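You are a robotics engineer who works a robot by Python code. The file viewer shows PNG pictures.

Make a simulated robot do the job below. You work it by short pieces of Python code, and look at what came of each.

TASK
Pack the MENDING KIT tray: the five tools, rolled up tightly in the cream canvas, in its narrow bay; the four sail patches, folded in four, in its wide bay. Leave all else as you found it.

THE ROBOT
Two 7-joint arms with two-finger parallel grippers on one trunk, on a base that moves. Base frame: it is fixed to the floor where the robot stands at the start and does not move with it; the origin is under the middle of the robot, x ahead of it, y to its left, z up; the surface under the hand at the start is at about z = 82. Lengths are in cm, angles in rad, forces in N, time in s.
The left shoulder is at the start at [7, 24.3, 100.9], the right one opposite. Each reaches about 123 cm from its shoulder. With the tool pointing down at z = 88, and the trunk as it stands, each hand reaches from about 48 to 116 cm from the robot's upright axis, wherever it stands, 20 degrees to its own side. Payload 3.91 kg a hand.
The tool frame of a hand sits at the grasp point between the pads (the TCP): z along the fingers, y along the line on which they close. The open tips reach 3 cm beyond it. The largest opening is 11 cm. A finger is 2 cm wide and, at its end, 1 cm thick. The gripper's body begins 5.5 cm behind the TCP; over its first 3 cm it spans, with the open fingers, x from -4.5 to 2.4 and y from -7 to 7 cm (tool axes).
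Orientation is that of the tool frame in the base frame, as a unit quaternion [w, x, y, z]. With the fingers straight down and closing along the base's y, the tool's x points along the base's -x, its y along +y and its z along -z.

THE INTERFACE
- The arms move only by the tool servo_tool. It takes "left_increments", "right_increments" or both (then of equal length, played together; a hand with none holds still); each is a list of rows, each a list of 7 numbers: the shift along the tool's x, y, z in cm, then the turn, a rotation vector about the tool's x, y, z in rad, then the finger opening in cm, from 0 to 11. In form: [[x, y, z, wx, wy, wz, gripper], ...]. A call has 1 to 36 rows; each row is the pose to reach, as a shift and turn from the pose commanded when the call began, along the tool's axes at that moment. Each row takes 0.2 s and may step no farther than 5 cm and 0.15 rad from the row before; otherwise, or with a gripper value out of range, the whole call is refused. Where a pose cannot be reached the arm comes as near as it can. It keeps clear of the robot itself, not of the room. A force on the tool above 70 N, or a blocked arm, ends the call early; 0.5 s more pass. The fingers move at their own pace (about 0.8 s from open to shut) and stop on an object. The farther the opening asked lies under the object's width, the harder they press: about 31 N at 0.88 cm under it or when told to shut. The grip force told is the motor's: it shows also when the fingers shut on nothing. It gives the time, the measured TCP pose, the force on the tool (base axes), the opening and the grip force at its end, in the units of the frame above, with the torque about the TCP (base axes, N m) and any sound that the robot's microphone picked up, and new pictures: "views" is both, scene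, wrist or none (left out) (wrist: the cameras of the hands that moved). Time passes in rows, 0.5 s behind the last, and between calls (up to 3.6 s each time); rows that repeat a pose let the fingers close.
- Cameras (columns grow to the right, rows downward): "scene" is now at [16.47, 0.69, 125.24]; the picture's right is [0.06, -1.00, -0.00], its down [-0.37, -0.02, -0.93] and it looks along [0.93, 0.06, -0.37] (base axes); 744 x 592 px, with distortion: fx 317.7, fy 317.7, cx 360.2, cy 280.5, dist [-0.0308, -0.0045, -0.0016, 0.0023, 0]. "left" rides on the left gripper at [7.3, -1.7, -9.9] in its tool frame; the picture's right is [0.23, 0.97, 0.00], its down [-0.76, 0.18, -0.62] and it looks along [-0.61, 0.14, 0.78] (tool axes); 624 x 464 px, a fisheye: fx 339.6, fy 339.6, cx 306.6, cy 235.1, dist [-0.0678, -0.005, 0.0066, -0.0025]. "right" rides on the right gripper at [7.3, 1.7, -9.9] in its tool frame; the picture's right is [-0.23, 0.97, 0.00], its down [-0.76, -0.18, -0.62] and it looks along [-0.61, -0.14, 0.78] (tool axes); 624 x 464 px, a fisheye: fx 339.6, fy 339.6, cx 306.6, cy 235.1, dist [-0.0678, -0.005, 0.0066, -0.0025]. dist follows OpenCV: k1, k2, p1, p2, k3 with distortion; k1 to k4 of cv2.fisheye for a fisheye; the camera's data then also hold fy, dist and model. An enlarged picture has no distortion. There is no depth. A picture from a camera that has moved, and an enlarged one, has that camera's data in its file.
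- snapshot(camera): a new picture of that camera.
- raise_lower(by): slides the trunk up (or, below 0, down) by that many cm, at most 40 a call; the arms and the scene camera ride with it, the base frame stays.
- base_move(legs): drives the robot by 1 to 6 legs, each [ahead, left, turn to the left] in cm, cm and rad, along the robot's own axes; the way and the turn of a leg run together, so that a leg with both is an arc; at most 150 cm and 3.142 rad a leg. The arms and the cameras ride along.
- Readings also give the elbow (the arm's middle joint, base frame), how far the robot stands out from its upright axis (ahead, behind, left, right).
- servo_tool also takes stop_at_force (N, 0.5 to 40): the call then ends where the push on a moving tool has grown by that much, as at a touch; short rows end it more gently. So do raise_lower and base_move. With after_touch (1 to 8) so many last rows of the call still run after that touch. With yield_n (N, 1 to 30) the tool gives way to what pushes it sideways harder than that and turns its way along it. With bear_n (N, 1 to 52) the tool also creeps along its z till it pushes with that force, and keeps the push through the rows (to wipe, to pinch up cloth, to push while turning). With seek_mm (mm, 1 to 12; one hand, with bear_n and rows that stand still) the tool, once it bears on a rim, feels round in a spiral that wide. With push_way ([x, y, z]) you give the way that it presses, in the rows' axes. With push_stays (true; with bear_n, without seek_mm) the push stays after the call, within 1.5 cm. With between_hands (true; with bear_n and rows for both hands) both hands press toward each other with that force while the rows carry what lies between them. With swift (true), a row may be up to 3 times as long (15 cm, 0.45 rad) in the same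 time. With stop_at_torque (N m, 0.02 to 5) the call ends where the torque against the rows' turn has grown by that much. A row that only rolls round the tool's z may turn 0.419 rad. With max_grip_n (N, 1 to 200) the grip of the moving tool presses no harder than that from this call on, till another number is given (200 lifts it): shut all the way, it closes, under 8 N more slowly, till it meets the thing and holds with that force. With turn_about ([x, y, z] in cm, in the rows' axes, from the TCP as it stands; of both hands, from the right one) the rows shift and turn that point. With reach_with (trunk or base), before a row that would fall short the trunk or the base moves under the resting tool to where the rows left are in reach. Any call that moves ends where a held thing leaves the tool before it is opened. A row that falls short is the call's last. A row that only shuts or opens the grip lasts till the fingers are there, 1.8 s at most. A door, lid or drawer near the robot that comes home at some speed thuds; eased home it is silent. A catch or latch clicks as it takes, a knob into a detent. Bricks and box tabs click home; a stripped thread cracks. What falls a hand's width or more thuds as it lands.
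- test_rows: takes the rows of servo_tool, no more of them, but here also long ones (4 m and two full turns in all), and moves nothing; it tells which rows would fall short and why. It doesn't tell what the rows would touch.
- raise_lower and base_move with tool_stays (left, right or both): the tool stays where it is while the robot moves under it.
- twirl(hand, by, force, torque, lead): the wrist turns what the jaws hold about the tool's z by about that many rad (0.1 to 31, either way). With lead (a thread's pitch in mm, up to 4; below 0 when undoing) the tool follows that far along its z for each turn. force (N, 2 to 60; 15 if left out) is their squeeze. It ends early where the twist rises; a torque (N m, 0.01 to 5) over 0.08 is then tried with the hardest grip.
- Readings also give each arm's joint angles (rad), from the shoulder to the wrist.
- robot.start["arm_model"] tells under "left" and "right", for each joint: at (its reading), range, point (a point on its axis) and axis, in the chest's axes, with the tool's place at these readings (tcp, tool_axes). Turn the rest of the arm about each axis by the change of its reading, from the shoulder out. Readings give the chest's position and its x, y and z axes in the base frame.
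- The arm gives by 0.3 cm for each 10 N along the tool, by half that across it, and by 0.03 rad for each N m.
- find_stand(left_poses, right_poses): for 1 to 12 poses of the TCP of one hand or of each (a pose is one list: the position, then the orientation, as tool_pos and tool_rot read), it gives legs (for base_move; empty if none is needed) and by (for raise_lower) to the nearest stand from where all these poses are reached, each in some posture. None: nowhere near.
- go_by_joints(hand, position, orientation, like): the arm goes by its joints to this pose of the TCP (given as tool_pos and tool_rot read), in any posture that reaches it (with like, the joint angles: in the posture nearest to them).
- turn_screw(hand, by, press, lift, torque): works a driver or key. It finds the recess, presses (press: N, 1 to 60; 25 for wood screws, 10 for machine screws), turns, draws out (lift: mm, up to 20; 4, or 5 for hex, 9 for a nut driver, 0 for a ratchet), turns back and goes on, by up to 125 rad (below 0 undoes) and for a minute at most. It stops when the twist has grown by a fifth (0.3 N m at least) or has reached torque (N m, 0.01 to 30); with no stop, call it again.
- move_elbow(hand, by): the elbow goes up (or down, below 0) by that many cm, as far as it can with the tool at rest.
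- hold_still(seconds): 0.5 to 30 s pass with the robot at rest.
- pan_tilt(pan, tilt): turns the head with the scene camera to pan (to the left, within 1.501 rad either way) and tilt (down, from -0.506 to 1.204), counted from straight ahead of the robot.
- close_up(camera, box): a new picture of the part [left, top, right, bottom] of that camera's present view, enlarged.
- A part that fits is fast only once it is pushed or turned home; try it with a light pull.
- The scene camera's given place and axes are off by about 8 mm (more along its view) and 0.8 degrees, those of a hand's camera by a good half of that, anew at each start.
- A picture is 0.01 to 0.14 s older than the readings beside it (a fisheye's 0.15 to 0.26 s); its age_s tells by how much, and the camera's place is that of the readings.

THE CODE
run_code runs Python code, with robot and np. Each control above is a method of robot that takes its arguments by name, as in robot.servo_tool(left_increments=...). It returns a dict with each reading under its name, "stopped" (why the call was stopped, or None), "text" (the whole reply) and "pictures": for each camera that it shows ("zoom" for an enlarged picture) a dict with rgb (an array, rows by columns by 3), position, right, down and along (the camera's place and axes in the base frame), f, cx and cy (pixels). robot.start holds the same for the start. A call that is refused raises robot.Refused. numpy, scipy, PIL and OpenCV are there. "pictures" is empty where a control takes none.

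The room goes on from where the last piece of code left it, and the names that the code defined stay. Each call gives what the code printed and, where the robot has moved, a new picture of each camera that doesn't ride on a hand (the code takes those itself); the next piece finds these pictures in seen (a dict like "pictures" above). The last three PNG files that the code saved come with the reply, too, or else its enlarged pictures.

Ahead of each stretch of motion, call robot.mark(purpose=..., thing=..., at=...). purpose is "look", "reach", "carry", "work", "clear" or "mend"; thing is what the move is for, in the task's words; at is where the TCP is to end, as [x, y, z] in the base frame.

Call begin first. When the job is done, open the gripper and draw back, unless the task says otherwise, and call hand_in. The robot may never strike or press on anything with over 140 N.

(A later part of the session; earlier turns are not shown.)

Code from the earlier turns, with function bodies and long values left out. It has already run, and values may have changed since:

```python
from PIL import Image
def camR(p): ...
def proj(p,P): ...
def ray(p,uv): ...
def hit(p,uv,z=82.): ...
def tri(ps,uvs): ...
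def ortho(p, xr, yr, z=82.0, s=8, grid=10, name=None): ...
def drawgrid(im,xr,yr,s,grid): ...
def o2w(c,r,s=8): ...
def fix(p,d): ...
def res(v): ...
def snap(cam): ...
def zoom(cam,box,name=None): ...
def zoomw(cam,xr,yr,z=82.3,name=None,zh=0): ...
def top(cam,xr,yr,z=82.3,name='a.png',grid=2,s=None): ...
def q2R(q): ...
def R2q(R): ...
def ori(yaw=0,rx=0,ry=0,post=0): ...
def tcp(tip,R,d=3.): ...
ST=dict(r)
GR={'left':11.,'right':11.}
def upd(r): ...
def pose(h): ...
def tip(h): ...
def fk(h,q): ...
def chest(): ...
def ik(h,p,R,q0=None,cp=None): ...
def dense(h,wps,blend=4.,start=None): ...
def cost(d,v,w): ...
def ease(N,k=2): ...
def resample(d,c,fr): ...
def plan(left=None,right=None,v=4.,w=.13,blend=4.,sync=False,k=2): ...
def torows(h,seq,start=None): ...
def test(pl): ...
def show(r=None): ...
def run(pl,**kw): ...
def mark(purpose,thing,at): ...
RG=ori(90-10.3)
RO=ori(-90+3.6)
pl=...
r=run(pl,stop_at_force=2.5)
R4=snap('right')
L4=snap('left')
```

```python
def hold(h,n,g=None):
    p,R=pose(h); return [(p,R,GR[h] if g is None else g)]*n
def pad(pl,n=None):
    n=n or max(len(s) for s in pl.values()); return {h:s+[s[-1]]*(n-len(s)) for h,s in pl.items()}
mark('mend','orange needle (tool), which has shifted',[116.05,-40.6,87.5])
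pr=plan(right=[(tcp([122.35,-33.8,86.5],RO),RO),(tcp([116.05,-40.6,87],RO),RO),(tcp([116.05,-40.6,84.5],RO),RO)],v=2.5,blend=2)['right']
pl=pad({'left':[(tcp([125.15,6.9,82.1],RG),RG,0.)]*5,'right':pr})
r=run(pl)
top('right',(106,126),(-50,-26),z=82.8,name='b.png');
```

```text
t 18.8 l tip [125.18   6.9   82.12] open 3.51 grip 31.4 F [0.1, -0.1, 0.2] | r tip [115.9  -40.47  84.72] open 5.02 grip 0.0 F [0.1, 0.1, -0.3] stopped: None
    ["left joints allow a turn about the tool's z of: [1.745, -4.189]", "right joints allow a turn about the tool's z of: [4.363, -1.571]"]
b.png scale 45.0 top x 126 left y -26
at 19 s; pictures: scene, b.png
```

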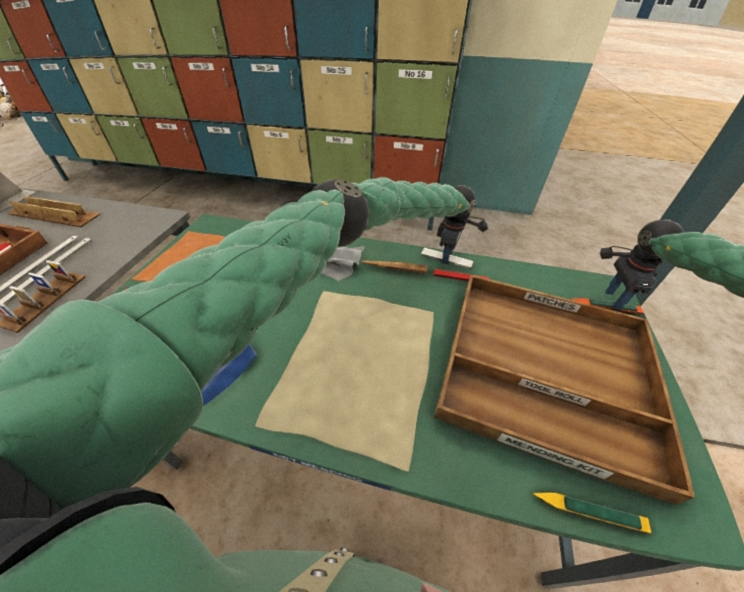

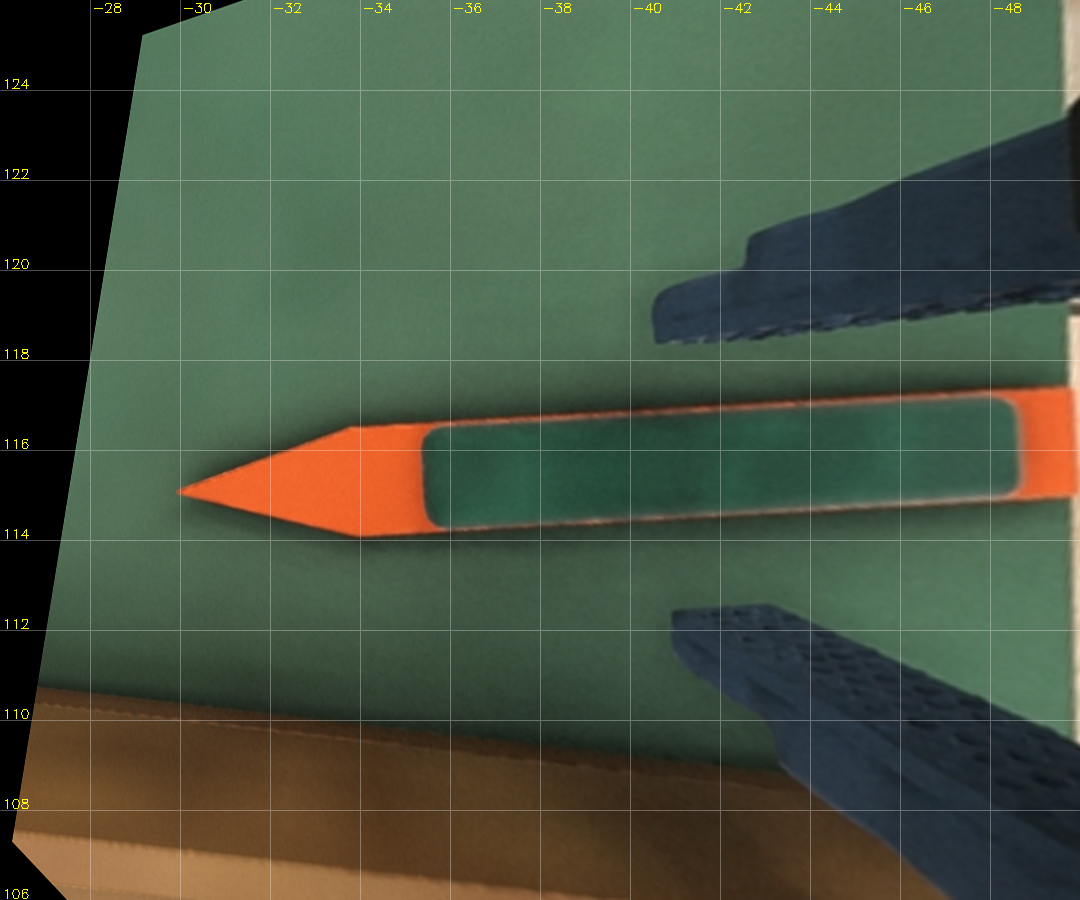

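```python
RL=ori(90); RR=ori(-90)
mark('carry','white gauge (tool) to the cream canvas',[73.3,24.6,85.4])
pL=plan(left=[(tcp([125.1,6.9,90],RG),RG),(tcp([73.3,24.6,90],RL),RL),(tcp([73.3,24.6,83.3],RL),RL)])['left']
pR=plan(right=[(tcp([115.72,-40.6,82.15],RO),RO)],v=1.)['right']; pR+=[(pR[-1][0],RO,5.)]*2+[(pR[-1][0],RO,0.)]*5
pl=pad({'left':pL,'right':pR}); print(test(pl)['text'])
r=run(pl)
r=run(plan(left=[(tcp([73.3,24.6,82.0],RL),RL)],v=.25,k=0),stop_at_force=2.)
Image.fromarray(np.hstack([snap('left')['rgb'],snap('right')['rgb']])).save('c.png')
```

```text
every row is in reach
t 23.7 l tip [73.15 24.59 83.31] open 3.51 grip 30.6 F [0.0, 0.1, -0.5] | r tip [115.75 -40.6   82.23] open 2.39 grip 31.2 F [0.0, 0.1, 0.5] stopped: None
    ["left joints allow a turn about the tool's z of: [3.142, -3.142]", "right joints allow a turn about the tool's z of: [4.363, -1.571]"]
t 25.6 l tip [73.23 24.53 82.24] open 3.51 grip 31.0 F [-0.4, 0.3, 0.2] | r tip [115.76 -40.6   82.23] open 2.39 grip 31.4 F [-0.3, 0.2, 0.6] stopped: stopped in row 6 (left hand): the force on the tool changed by as much as was asked; the commanded pose now lies on the row's line, as far along as the tool got
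    ["left joints allow a turn about the tool's z of: [3.142, -3.142]", "stopped in row 6 (left hand): the force on the tool changed by as much as was asked; the commanded pose now lies on the row's line, as far along as the tool got"]
at 26 s; pictures: scene, c.png
```

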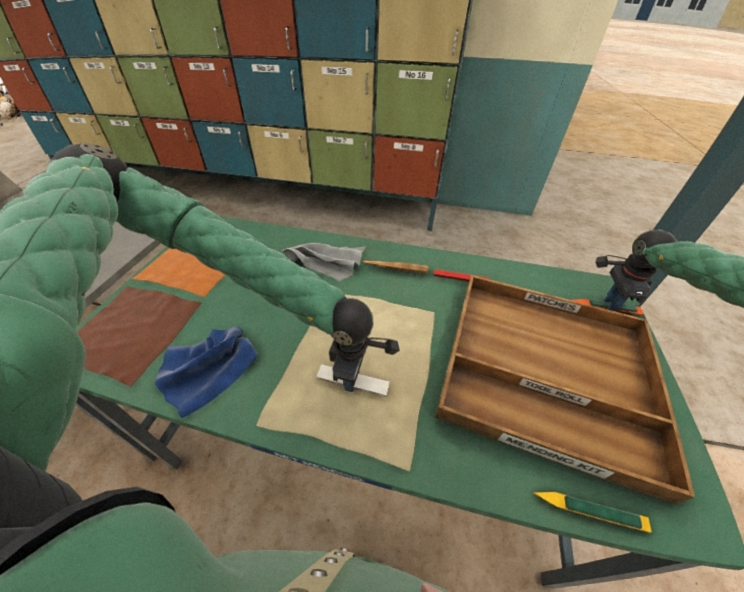

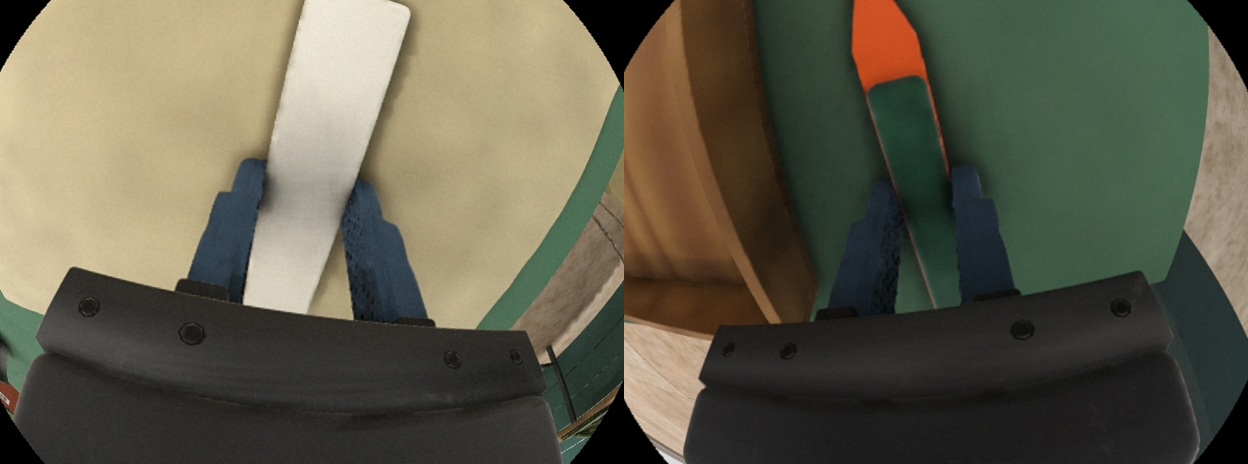

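```python
RF=ori(94.5)
mark('carry','orange needle (tool) to the cream canvas',[76.5,23.95,86.1])
pL=[(pose('left')[0]+[0,0,.1],RL,5.)]*3; GR['left']=5.
pL+=plan(left=[(tcp([73.3,24.6,90],RL),RL),(tcp([116.4,19.5,91],RF),RF),(tcp([116.4,19.5,86.5],RF),RF)])['left']
pR=plan(right=[(tcp([115.7,-40.6,93],RO),RO),(tcp([77,12,93],RR),RR),(tcp([76.5,23.95,90],RR),RR),(tcp([76.5,23.95,84.5],RR),RR)])['right']
pR=hold('right',2)+pR
pl=pad({'left':pL,'right':pR}); print(len(pL),len(pR),test(pl)['text'])
r=run(pl)
top('left',(108,124),(6,36),z=83.3,name='a.png')
top('right',(66,84),(12,38),z=83.0,name='b.png');
```

```text
19 27 every row is in reach
t 32.2 l tip [116.41  19.33  86.56] open 4.99 grip 0.2 F [-0.3, -0.2, 0.2] | r tip [76.49 23.84 84.38] open 2.39 grip 30.8 F [0.6, 0.5, -0.4] stopped: None
    ["left joints allow a turn about the tool's z of: [2.269, -3.665]", "right joints allow a turn about the tool's z of: [3.142, -3.142]"]
a.png scale 36.67 top x 124 left y 36
b.png scale 42.31 top x 84 left y 38
at 32 s; pictures: scene, a.png, b.png
```

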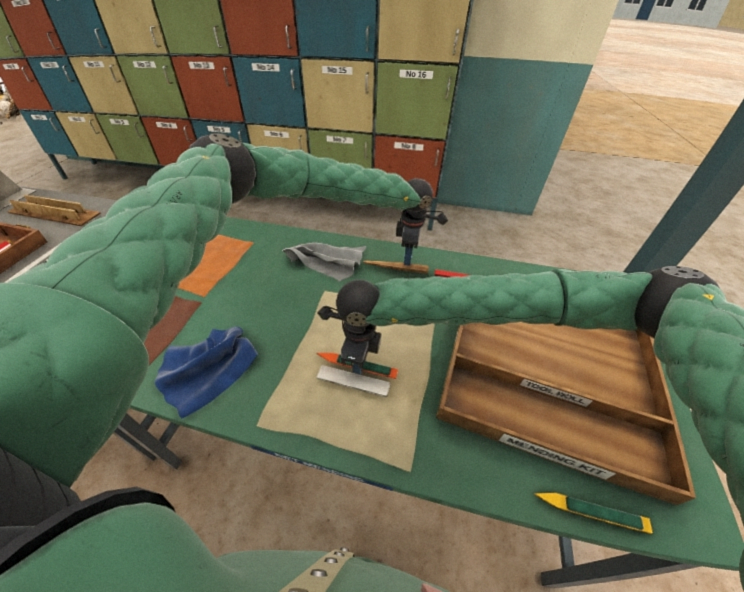

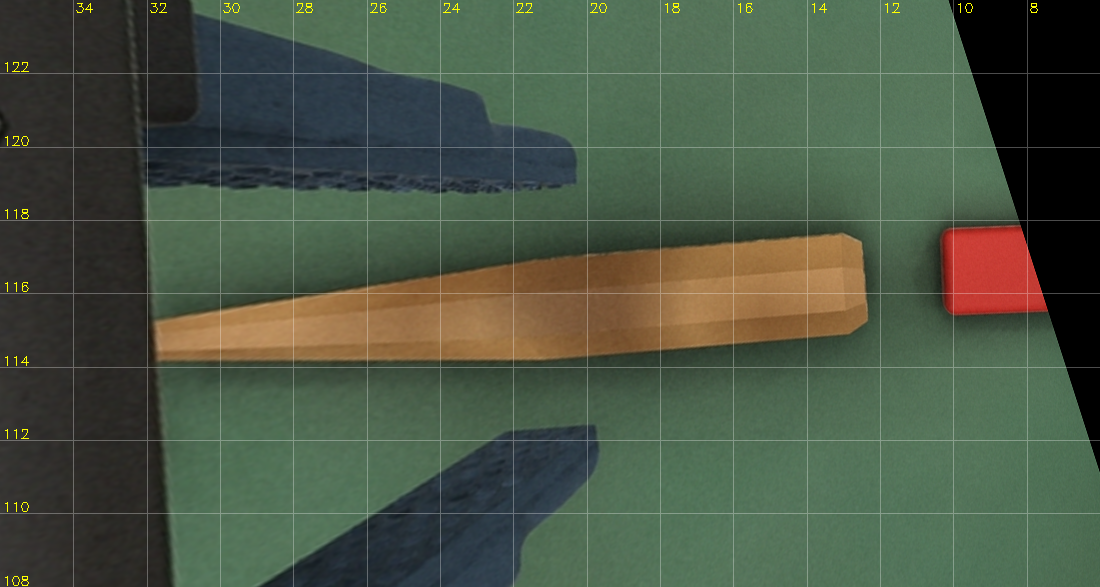

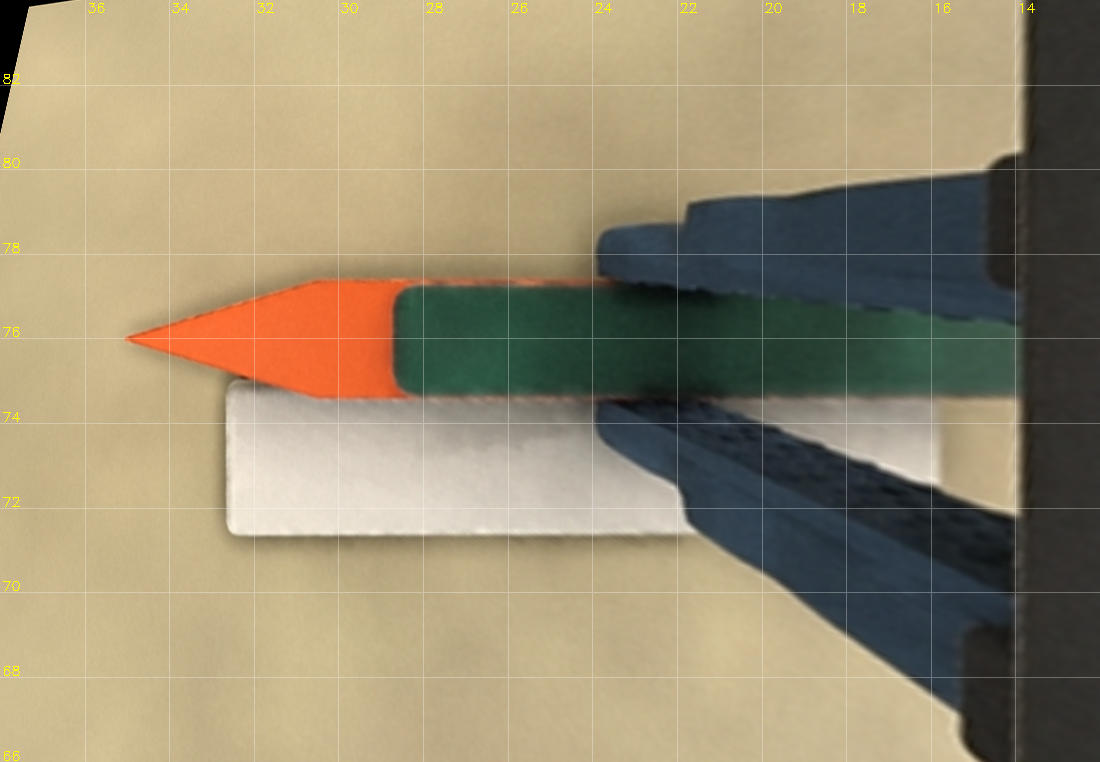

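```python
mark('carry','orange needle (tool) onto the cream canvas; left grasps the fid',[76.5,23.95,86.15])
pR=plan(right=[(tcp([76.5,23.95,83.2],RR),RR)],v=.6,k=1)['right']; pR+=[pR[-1]]*2+[(pR[-1][0],RR,4.6)]*4
pL=plan(left=[(tcp([115.75,19.5,84.6],RF),RF),(tcp([115.75,19.5,82.5],RF),RF)],v=1.3,k=1)['left']; pL+=[pL[-1]]+[(pL[-1][0],RF,0.)]*5
r=run(pad({'left':pL,'right':pR}))
RK=ori(-90+2.2)
mark('reach','red knife (tool)',[117.1,4,89])
pL=plan(left=[(tcp([115.75,19.5,91],RF),RF),(tcp([108,44,93],RL),RL),(tcp([92,50,93],RL),RL)])['left']
pR=plan(right=[(tcp([76.5,23.95,90],RR),RR),(tcp([84,8,93],RR),RR),(tcp([117.1,4.2,93],RK),RK,4.2),(tcp([117.1,4.2,88],RK),RK)])['right']
pl=pad({'left':pL,'right':pR}); print(len(pL),len(pR),test(pl)['text'])
r=run(pl)
top('right',(108,124),(-10,14),z=83.0,name='b.png');
top('scene',(62,88),(6,44),z=83.0,name='a.png');
```

```text
t 35.1 l tip [115.74  19.53  82.45] open 2.52 grip 31.2 F [0.0, -0.3, 0.3] | r tip [76.52 23.97 83.19] open 4.58 grip 0.1 F [0.6, 0.5, 0.9] stopped: None
    ['left_mean force: [-0.01, -0.2, 0.27]', 'right_mean force: [0.49, 0.43, 0.89]', "left joints allow a turn about the tool's z of: [2.269, -3.665]", "right joints allow a turn about the tool's z of: [3.316, -3.142]"]
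15 18 every row is in reach
t 39.3 l tip [91.92 50.02 92.95] open 2.52 grip 30.9 F [0.1, 0.1, -0.5] | r tip [117.19   4.51  88.03] open 4.19 grip 0.2 F [0.0, -0.1, 0.2] stopped: None
    ["left joints allow a turn about the tool's z of: [2.094, -3.665]", "right joints allow a turn about the tool's z of: [3.84, -2.094]"]
b.png scale 45.83 top x 124 left y 14
a.png scale 28.95 top x 88 left y 44
at 39 s; pictures: scene, b.png, a.png
```

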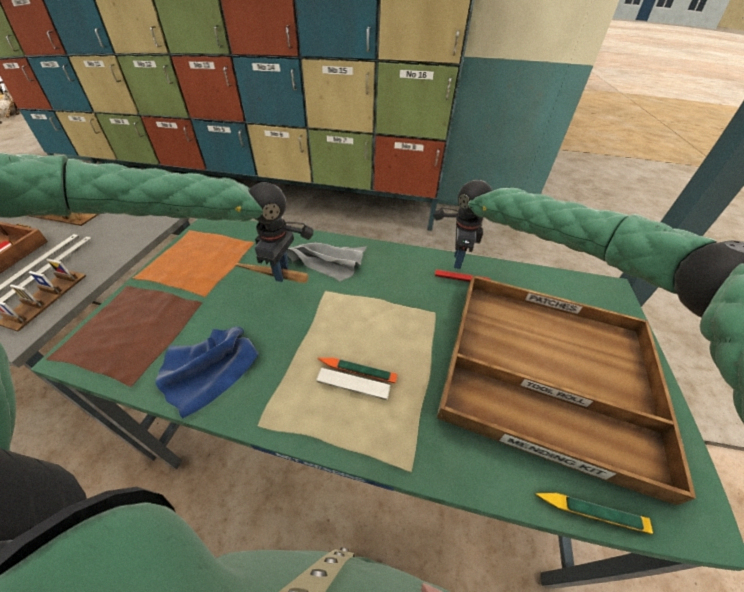

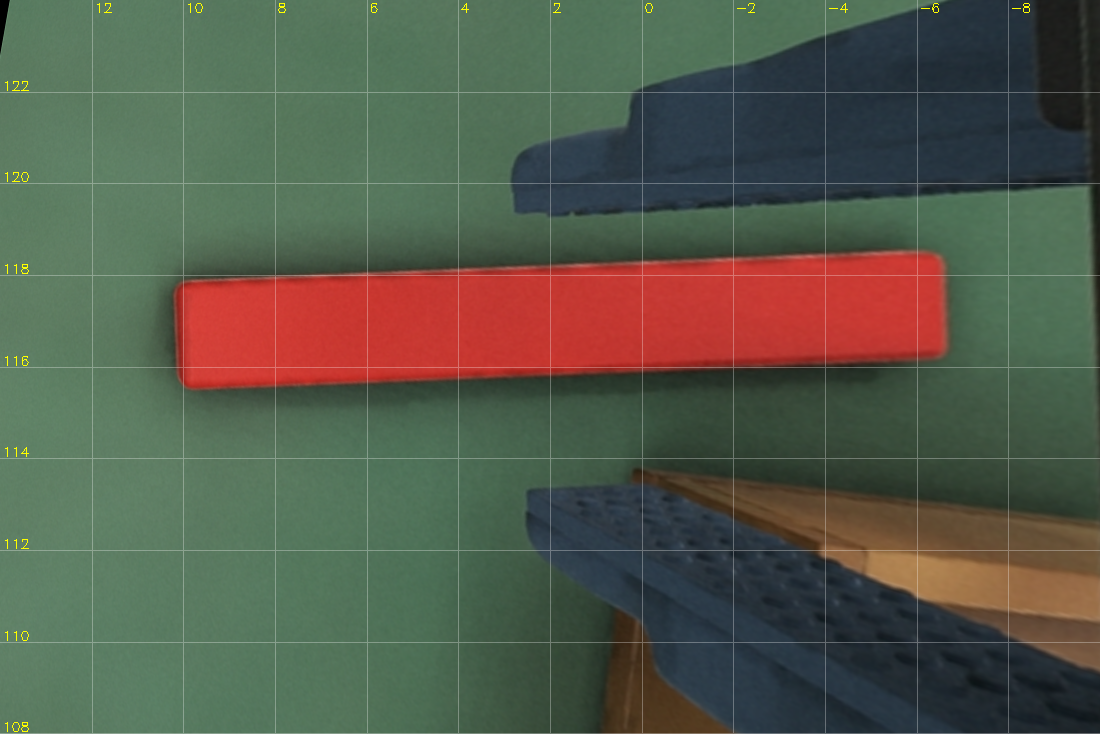

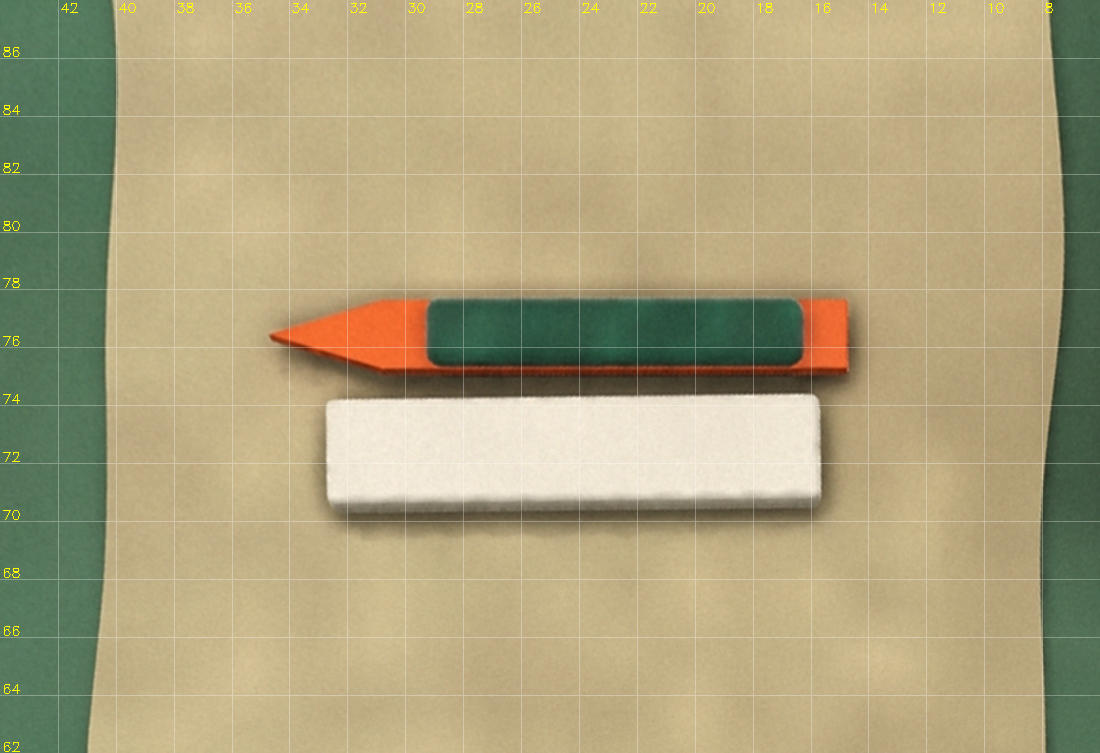

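```python
mark('reach','red knife (tool)',[116.95,3.1,85.15])
pR=plan(right=[(tcp([116.95,3.2,85.5],RK),RK),(tcp([116.95,3.2,82.15],RK),RK)],v=1.4,k=1)['right']; pR+=[pR[-1]]+[(pR[-1][0],RK,0.)]*4
r=run({'right':pR})
assert 2.0<ST['right_opening']<2.6
ZK=tip('right')[2]
mark('carry','red knife (tool) to the cream canvas',[76.5,25,87])
r=run(plan(right=[(tcp([116.95,3.2,92],RK),RK)]))
r=upd(robot.base_move(legs=[[-14,14.5,-0.007]])); show(); print(ST['robot x, y, heading'])
pl=plan(right=[(tcp([76.5,25.3,91],RR),RR),(tcp([76.5,25.3,85],RR),RR)],left=[(tcp([76,52,93],RL),RL)])
print(test(pl)['text']); r=run(pl)
top('right',(66,84),(12,38),z=83.4,name='b.png');
top('scene',(52,74),(-42,-8),z=82.8,name='a.png');
```

```text
t 42.2 l tip [91.93 50.   92.95] open 2.52 grip 30.8 F [0.1, 0.0, -0.4] | r tip [116.97   3.17  82.16] open 2.29 grip 31.4 F [0.3, -0.1, 0.4] stopped: None
    ['left_mean force: [-0.02, -0.06, -0.4]', 'right_mean force: [0.08, -0.05, 0.21]', "right joints allow a turn about the tool's z of: [3.84, -2.094]"]
t 43.7 l tip [91.94 49.99 92.95] open 2.52 grip 31.0 F [0.0, -0.2, -0.5] | r tip [116.89   3.18  92.02] open 2.29 grip 31.4 F [0.2, -0.1, -0.4] stopped: None
    ["right joints allow a turn about the tool's z of: [3.84, -2.094]"]
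t 45.9 l tip [78.26 63.92 92.99] open 2.52 grip 31.1 F [-0.3, -0.2, -0.5] | r tip [102.87  16.91  92.11] open 2.29 grip 31.1 F [-0.2, 0.3, -0.5] stopped: None
[7.93, 24.54, 0.006]
every row is in reach
t 49.1 l tip [76.06 51.97 92.96] open 2.52 grip 31.3 F [0.0, 0.1, -0.3] | r tip [76.52 25.2  84.97] open 2.29 grip 31.4 F [0.0, 0.1, 0.0] stopped: None
    ["left joints allow a turn about the tool's z of: [2.443, -3.491]", "right joints allow a turn about the tool's z of: [3.316, -2.793]"]
b.png scale 42.31 top x 84 left y 38
a.png scale 32.35 top x 74 left y -8
at 49 s; pictures: scene, b.png, a.png
```

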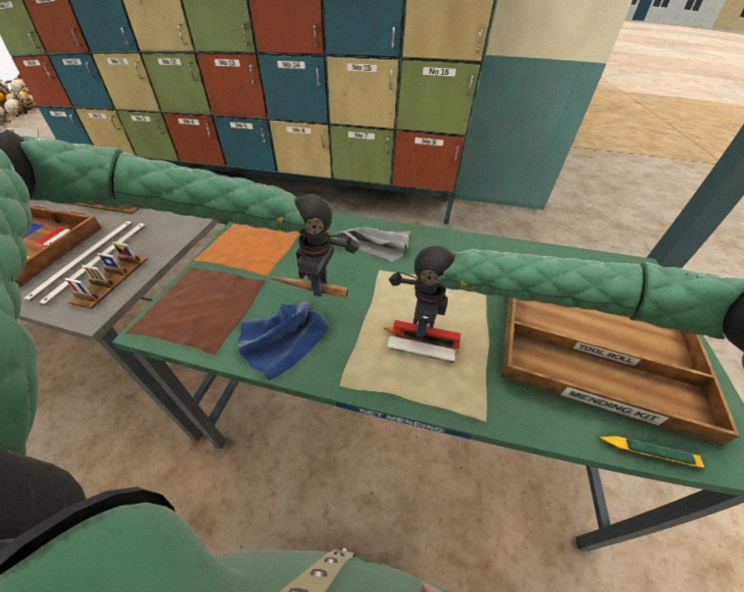

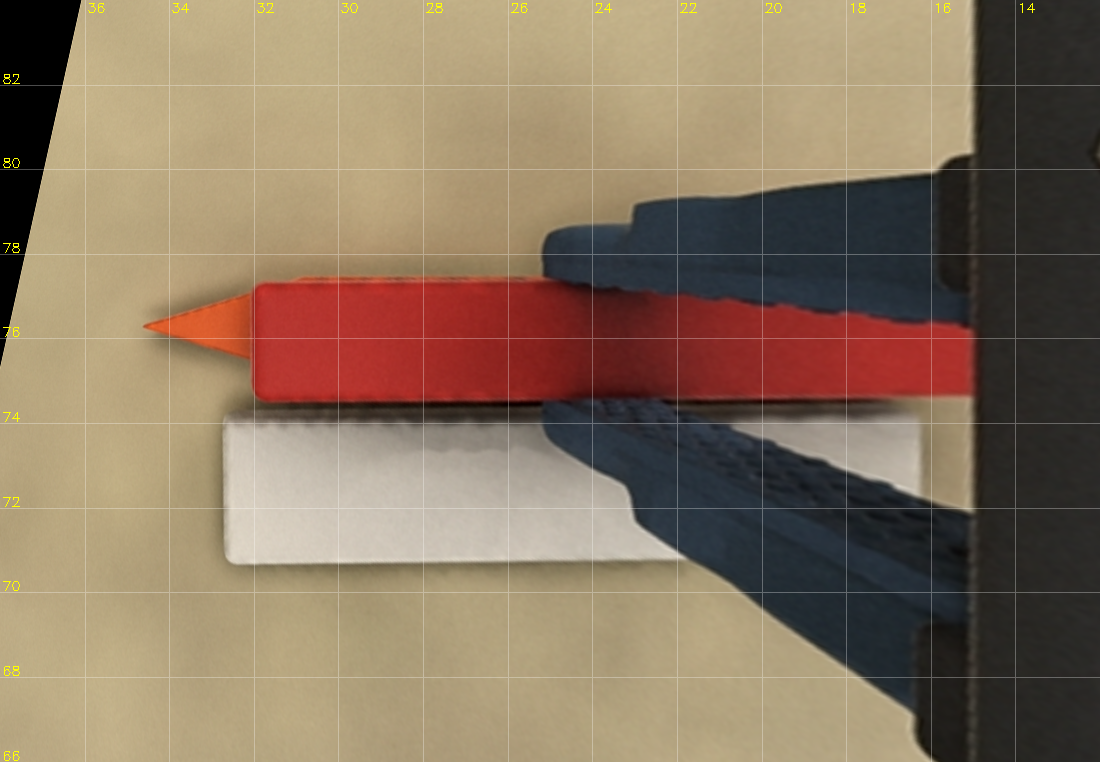

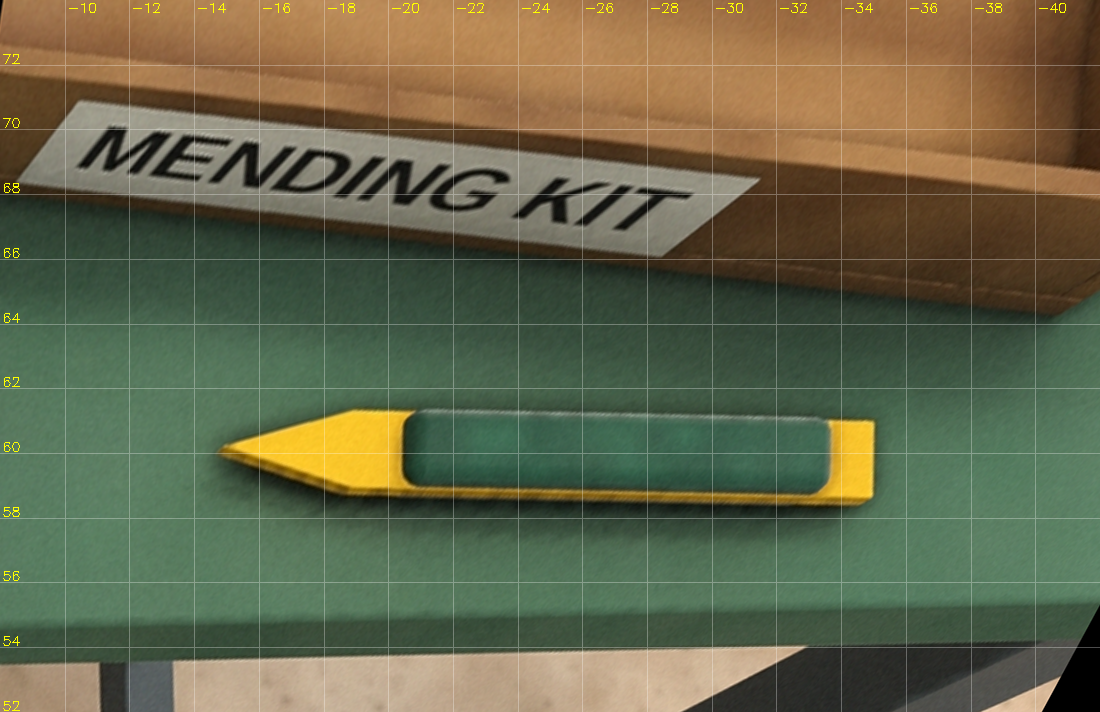

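```python
mark('carry','red knife (tool) onto the bundle on the canvas',[76.45,25.3,86.5])
r=run(plan(right=[(tcp([76.45,25.3,83.0],RR),RR)],v=.3,k=0),stop_at_force=1.5)
RY=ori(-91)
mark('reach','yellow needle (tool)',[59.9,-25.4,88])
pR=[(pose('right')[0]+[0,0,.05],RR,4.8)]*3; GR['right']=4.8
pR+=plan(right=[(tcp([76.4,25.3,92],RR),RR),(tcp([59.9,-20,92],RY),RY),(tcp([59.9,-25.4,90],RY),RY),(tcp([59.9,-25.4,85.5],RY),RY)])['right']
print(test({'right':pR})['text']); r=run({'right':pR})
top('right',(52,68),(-38,-12),z=82.8,name='b.png');
zoomw('scene',(66,84),(10,40),zh=4,name='a.png');
```

```text
t 50.9 l tip [76.1  51.98 92.94] open 2.52 grip 31.3 F [-0.1, -0.2, -0.2] | r tip [76.49 25.33 83.66] open 2.29 grip 30.7 F [0.6, 0.2, 1.3] stopped: stopped in row 7 (right hand): the force on the tool changed by as much as was asked; the commanded pose now lies on the row's line, as far along as the tool got
    ["right joints allow a turn about the tool's z of: [3.316, -2.793]", "stopped in row 7 (right hand): the force on the tool changed by as much as was asked; the commanded pose now lies on the row's line, as far along as the tool got"]
every row is in reach
t 56.4 l tip [76.07 51.79 93.  ] open 2.52 grip 31.3 F [0.0, -0.3, -0.6] | r tip [ 60.13 -25.38  85.38] open 4.78 grip 0.1 F [0.4, 0.3, 0.3] stopped: None
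    ["right joints allow a turn about the tool's z of: [3.84, -2.094]"]
b.png scale 42.31 top x 68 left y -12
at 56 s; pictures: scene, b.png, a.png
```

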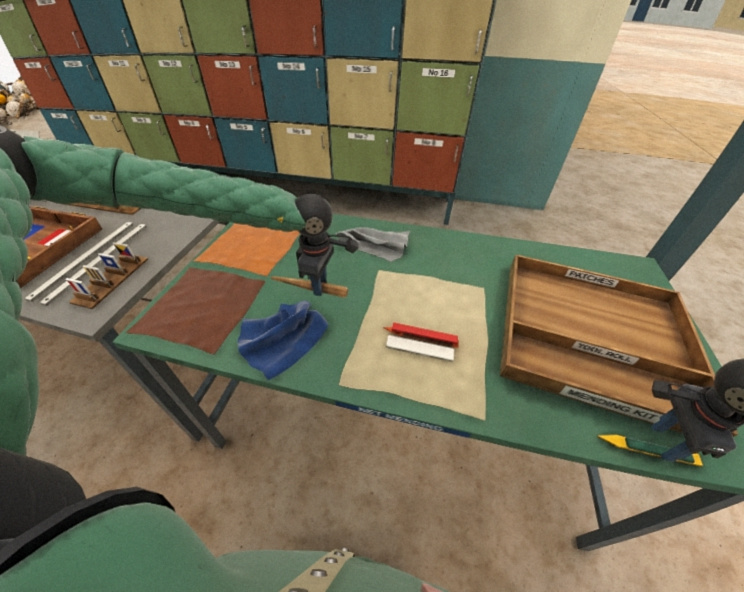

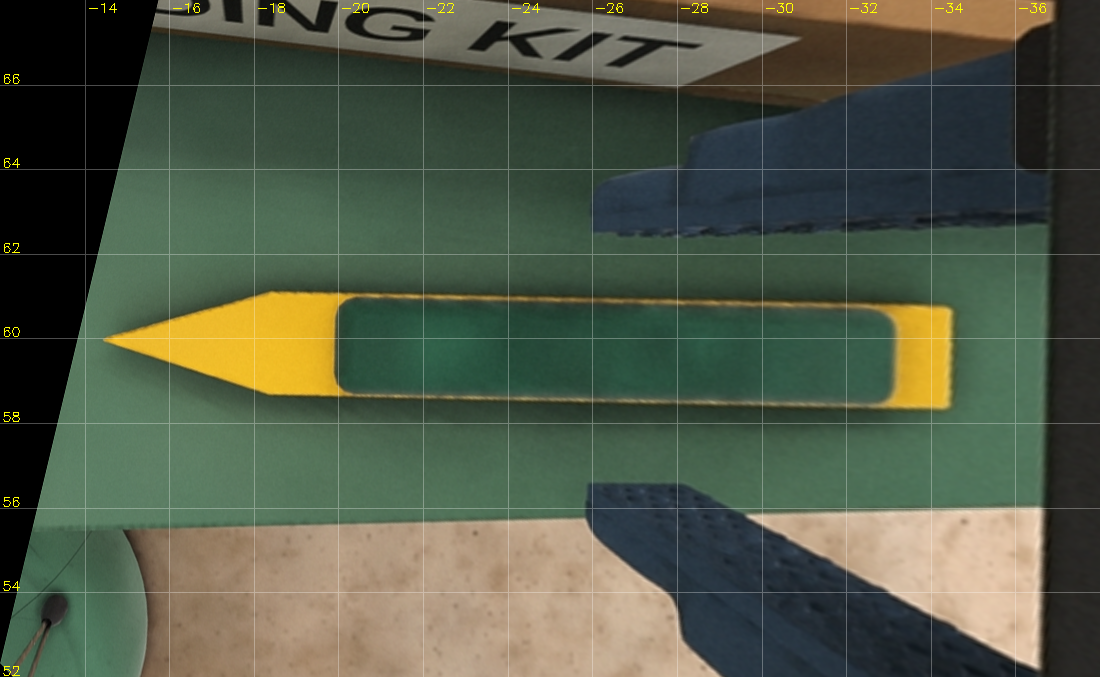

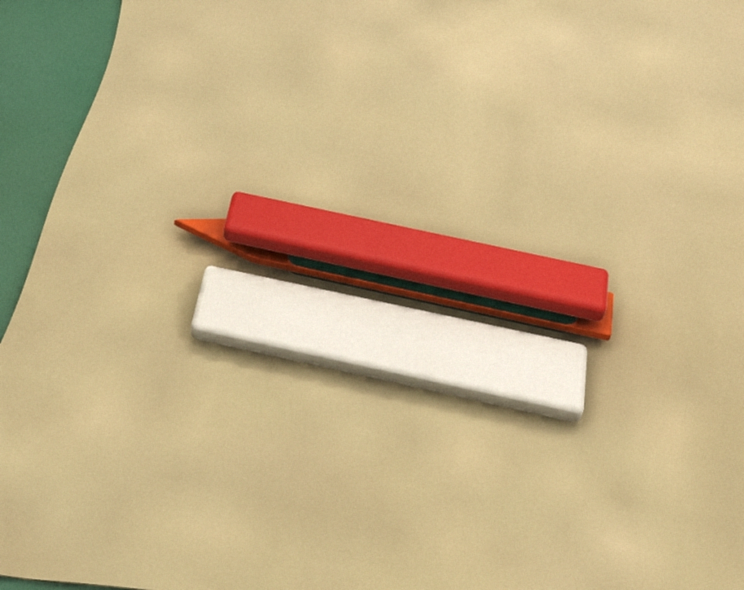

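```python
mark('reach','yellow needle (tool)',[59.75,-25.4,85.2])
pR=plan(right=[(tcp([59.75,-25.4,83.8],RY),RY),(tcp([59.75,-25.4,82.2],RY),RY)],v=1.2,k=1)['right']; pR+=[pR[-1]]+[(pR[-1][0],RY,0.)]*4
r=run({'right':pR})
assert 2.1<ST['right_opening']<2.7
mark('carry','yellow needle (tool) onto the bundle on the canvas',[76.4,23.7,88])
pl=plan(right=[(tcp([59.75,-25.4,92.5],RY),RY),(tcp([76.4,23.7,92.5],RR),RR),(tcp([76.4,23.7,86],RR),RR)])
print(test(pl)['text']); r=run(pl)
r=run(plan(right=[(tcp([76.4,23.7,84.3],RR),RR)],v=.3,k=0),stop_at_force=1.5)
zoomw('scene',(66,84),(10,40),zh=4,name='a.png');
Image.fromarray(np.hstack([snap('left')['rgb'],snap('right')['rgb']])).save('c.png')
```

```text
t 58.8 l tip [76.06 51.79 93.01] open 2.52 grip 30.9 F [0.0, -0.2, -0.5] | r tip [ 59.75 -25.44  82.17] open 2.39 grip 30.9 F [-0.1, 0.3, 0.3] stopped: None
    ['left_mean force: [-0.05, -0.31, -0.42]', 'right_mean force: [-0.14, 0.22, 0.2]', "right joints allow a turn about the tool's z of: [3.665, -2.094]"]
every row is in reach
t 63.7 l tip [76.08 51.97 92.96] open 2.52 grip 30.8 F [0.0, -0.4, -0.2] | r tip [76.56 23.51 85.92] open 2.39 grip 30.2 F [0.1, 0.0, 0.1] stopped: None
    ["right joints allow a turn about the tool's z of: [3.316, -2.793]"]
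t 65.5 l tip [76.12 51.97 92.93] open 2.52 grip 31.0 F [-0.1, -0.4, -0.5] | r tip [76.45 23.67 84.76] open 2.39 grip 31.3 F [0.3, 0.3, -0.1] stopped: stopped in row 6 (right hand): the force on the tool changed by as much as was asked; the commanded pose now lies on the row's line, as far along as the tool got
    ["right joints allow a turn about the tool's z of: [3.316, -2.793]", "stopped in row 6 (right hand): the force on the tool changed by as much as was asked; the commanded pose now lies on the row's line, as far along as the tool got"]
at 66 s; pictures: scene, a.png, c.png
```

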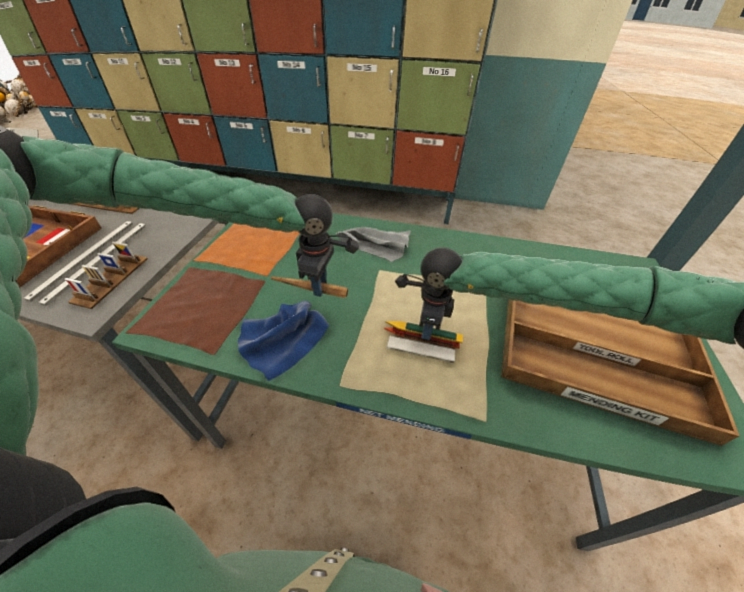

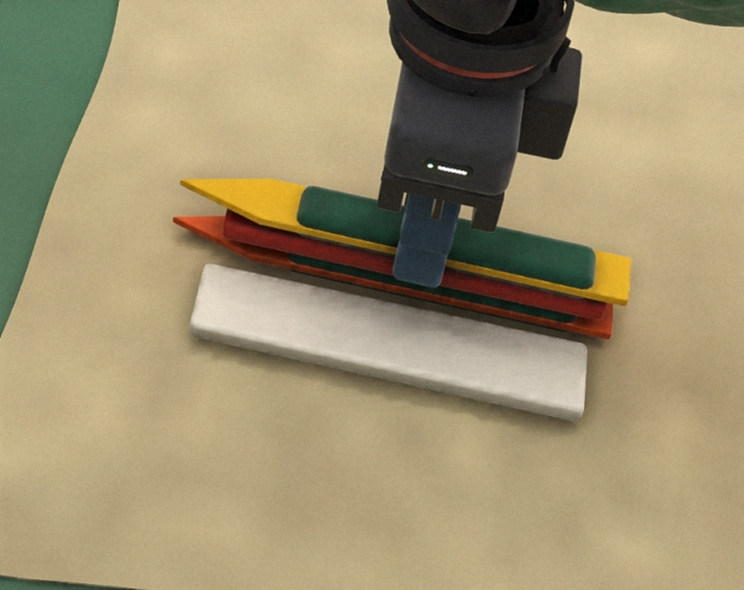

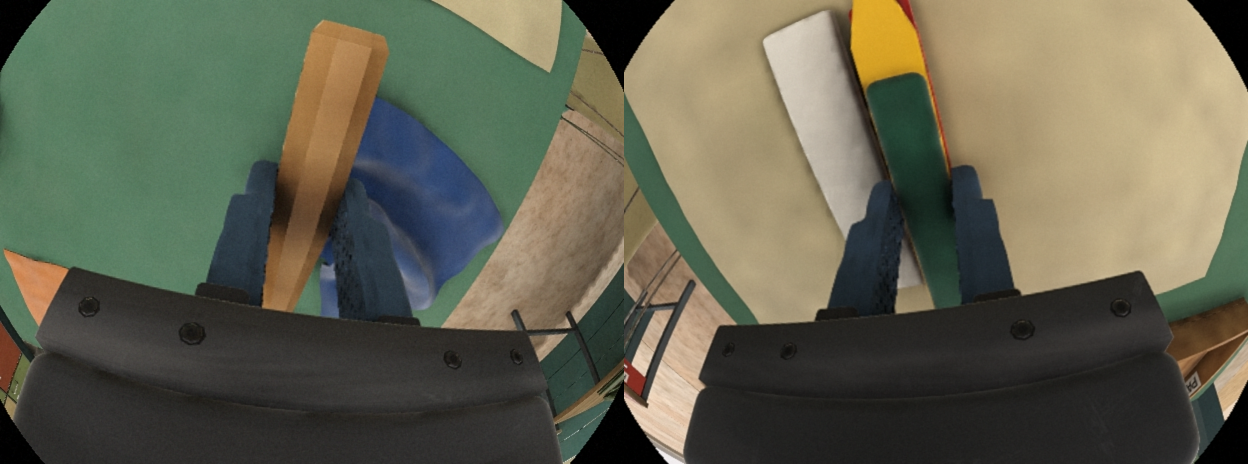

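```python
mark('carry','wooden fid (tool) onto the bundle on the canvas',[72.15,21,88])
pR=[(pose('right')[0]+[0,0,.05],RR,4.)]*3; GR['right']=4.
pR+=plan(right=[(tcp([76.4,23.7,93],RR),RR),(tcp([62,-4,93],RR),RR,3.2)])['right']
pL=hold('left',8)+plan(left=[(tcp([72.15,21,92],RL),RL),(tcp([72.15,21,86.5],RL),RL)])['left']
pl=pad({'left':pL,'right':pR}); print(len(pL),len(pR),test(pl)['text']); r=run(pl)
top('left',(64,82),(10,36),z=86,name='b.png');
zoomw('scene',(66,84),(10,40),zh=4,name='a.png');
```

```text
19 15 every row is in reach
t 70.5 l tip [72.08 21.05 86.47] open 2.52 grip 31.2 F [-0.5, -0.6, -0.1] | r tip [62.22 -3.95 93.07] open 3.20 grip 0.1 F [0.2, -0.1, 0.3] stopped: None
    ["left joints allow a turn about the tool's z of: [2.967, -3.142]", "right joints allow a turn about the tool's z of: [3.316, -2.618]"]
b.png scale 42.31 top x 82 left y 36
at 70 s; pictures: scene, b.png, a.png
```

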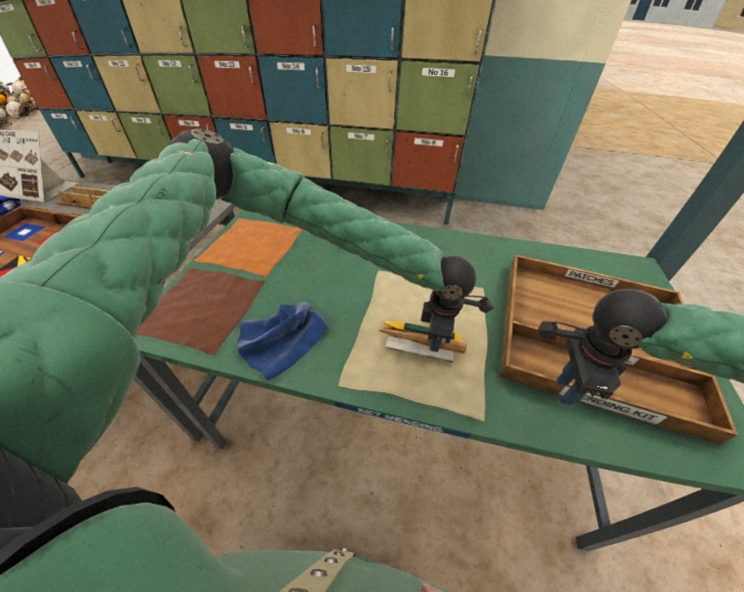

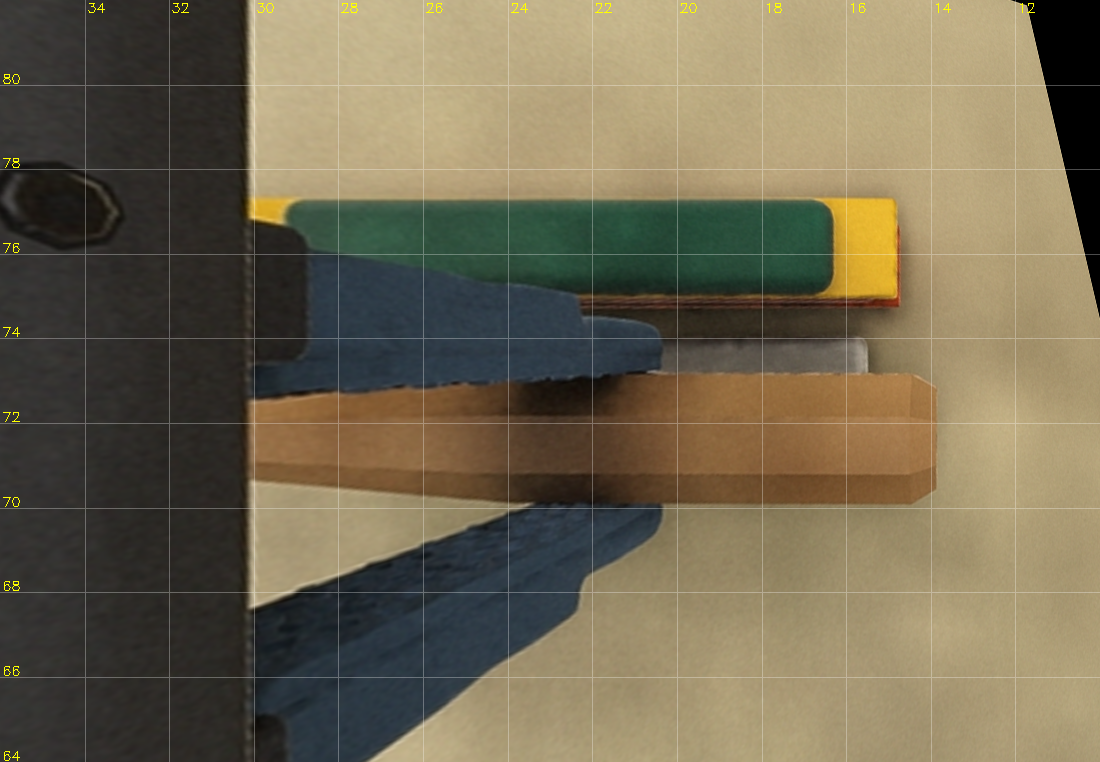

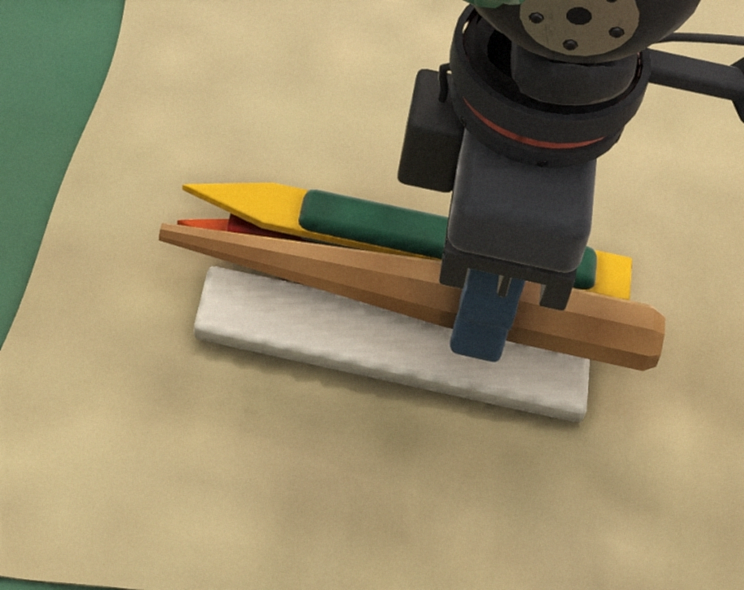

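```python
r=run(plan(left=[(tcp([71.95,21,85.5],RL),RL),(tcp([71.95,21,83.1],RL),RL)],v=.4,k=0,blend=.5),stop_at_force=1.5)
mark('clear','wooden fid (tool)',[62,38,95])
p=pose('left')[0]
pL=[(p+[-.1,0,.05],RL,3.1)]+[(p+[-.25,0,.1],RL,3.1)]*2; GR['left']=3.1
t0=tip('left')
pL+=plan(left=[(tcp([t0[0]-.3,21,84.5],RL),RL),(tcp([t0[0]-.3,21,91.5],RL),RL),(tcp([61,36,91.5],RL),RL)],v=3,blend=2)['left']
r=run({'left':pL})
top('scene',(52,84),(2,46),z=82.15,name='a.png');
top('left',(52,84),(2,46),z=82.15,name='b.png');
zoomw('scene',(66,84),(10,40),zh=4,name='c.png');
```

```text
t 72.9 l tip [71.98 20.98 83.66] open 2.52 grip 30.5 F [-0.1, -0.4, 0.0] | r tip [62.24 -3.97 93.05] open 3.20 grip 0.1 F [-0.1, 0.3, 0.1] stopped: stopped in row 9 (left hand): the force on the tool changed by as much as was asked; the commanded pose now lies on the row's line, as far along as the tool got
    ["left joints allow a turn about the tool's z of: [2.967, -3.142]", "stopped in row 9 (left hand): the force on the tool changed by as much as was asked; the commanded pose now lies on the row's line, as far along as the tool got"]
t 76.6 l tip [61.1  36.01 91.5 ] open 3.12 grip 0.1 F [0.2, -0.2, 0.5] | r tip [62.2  -3.98 93.07] open 3.20 grip 0.1 F [-0.2, 0.1, 0.4] stopped: None
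    ["left joints allow a turn about the tool's z of: [3.142, -3.142]"]
a.png scale 25.0 top x 84 left y 46
b.png scale 25.0 top x 84 left y 46
at 77 s; pictures: scene, a.png, b.png, c.png
```

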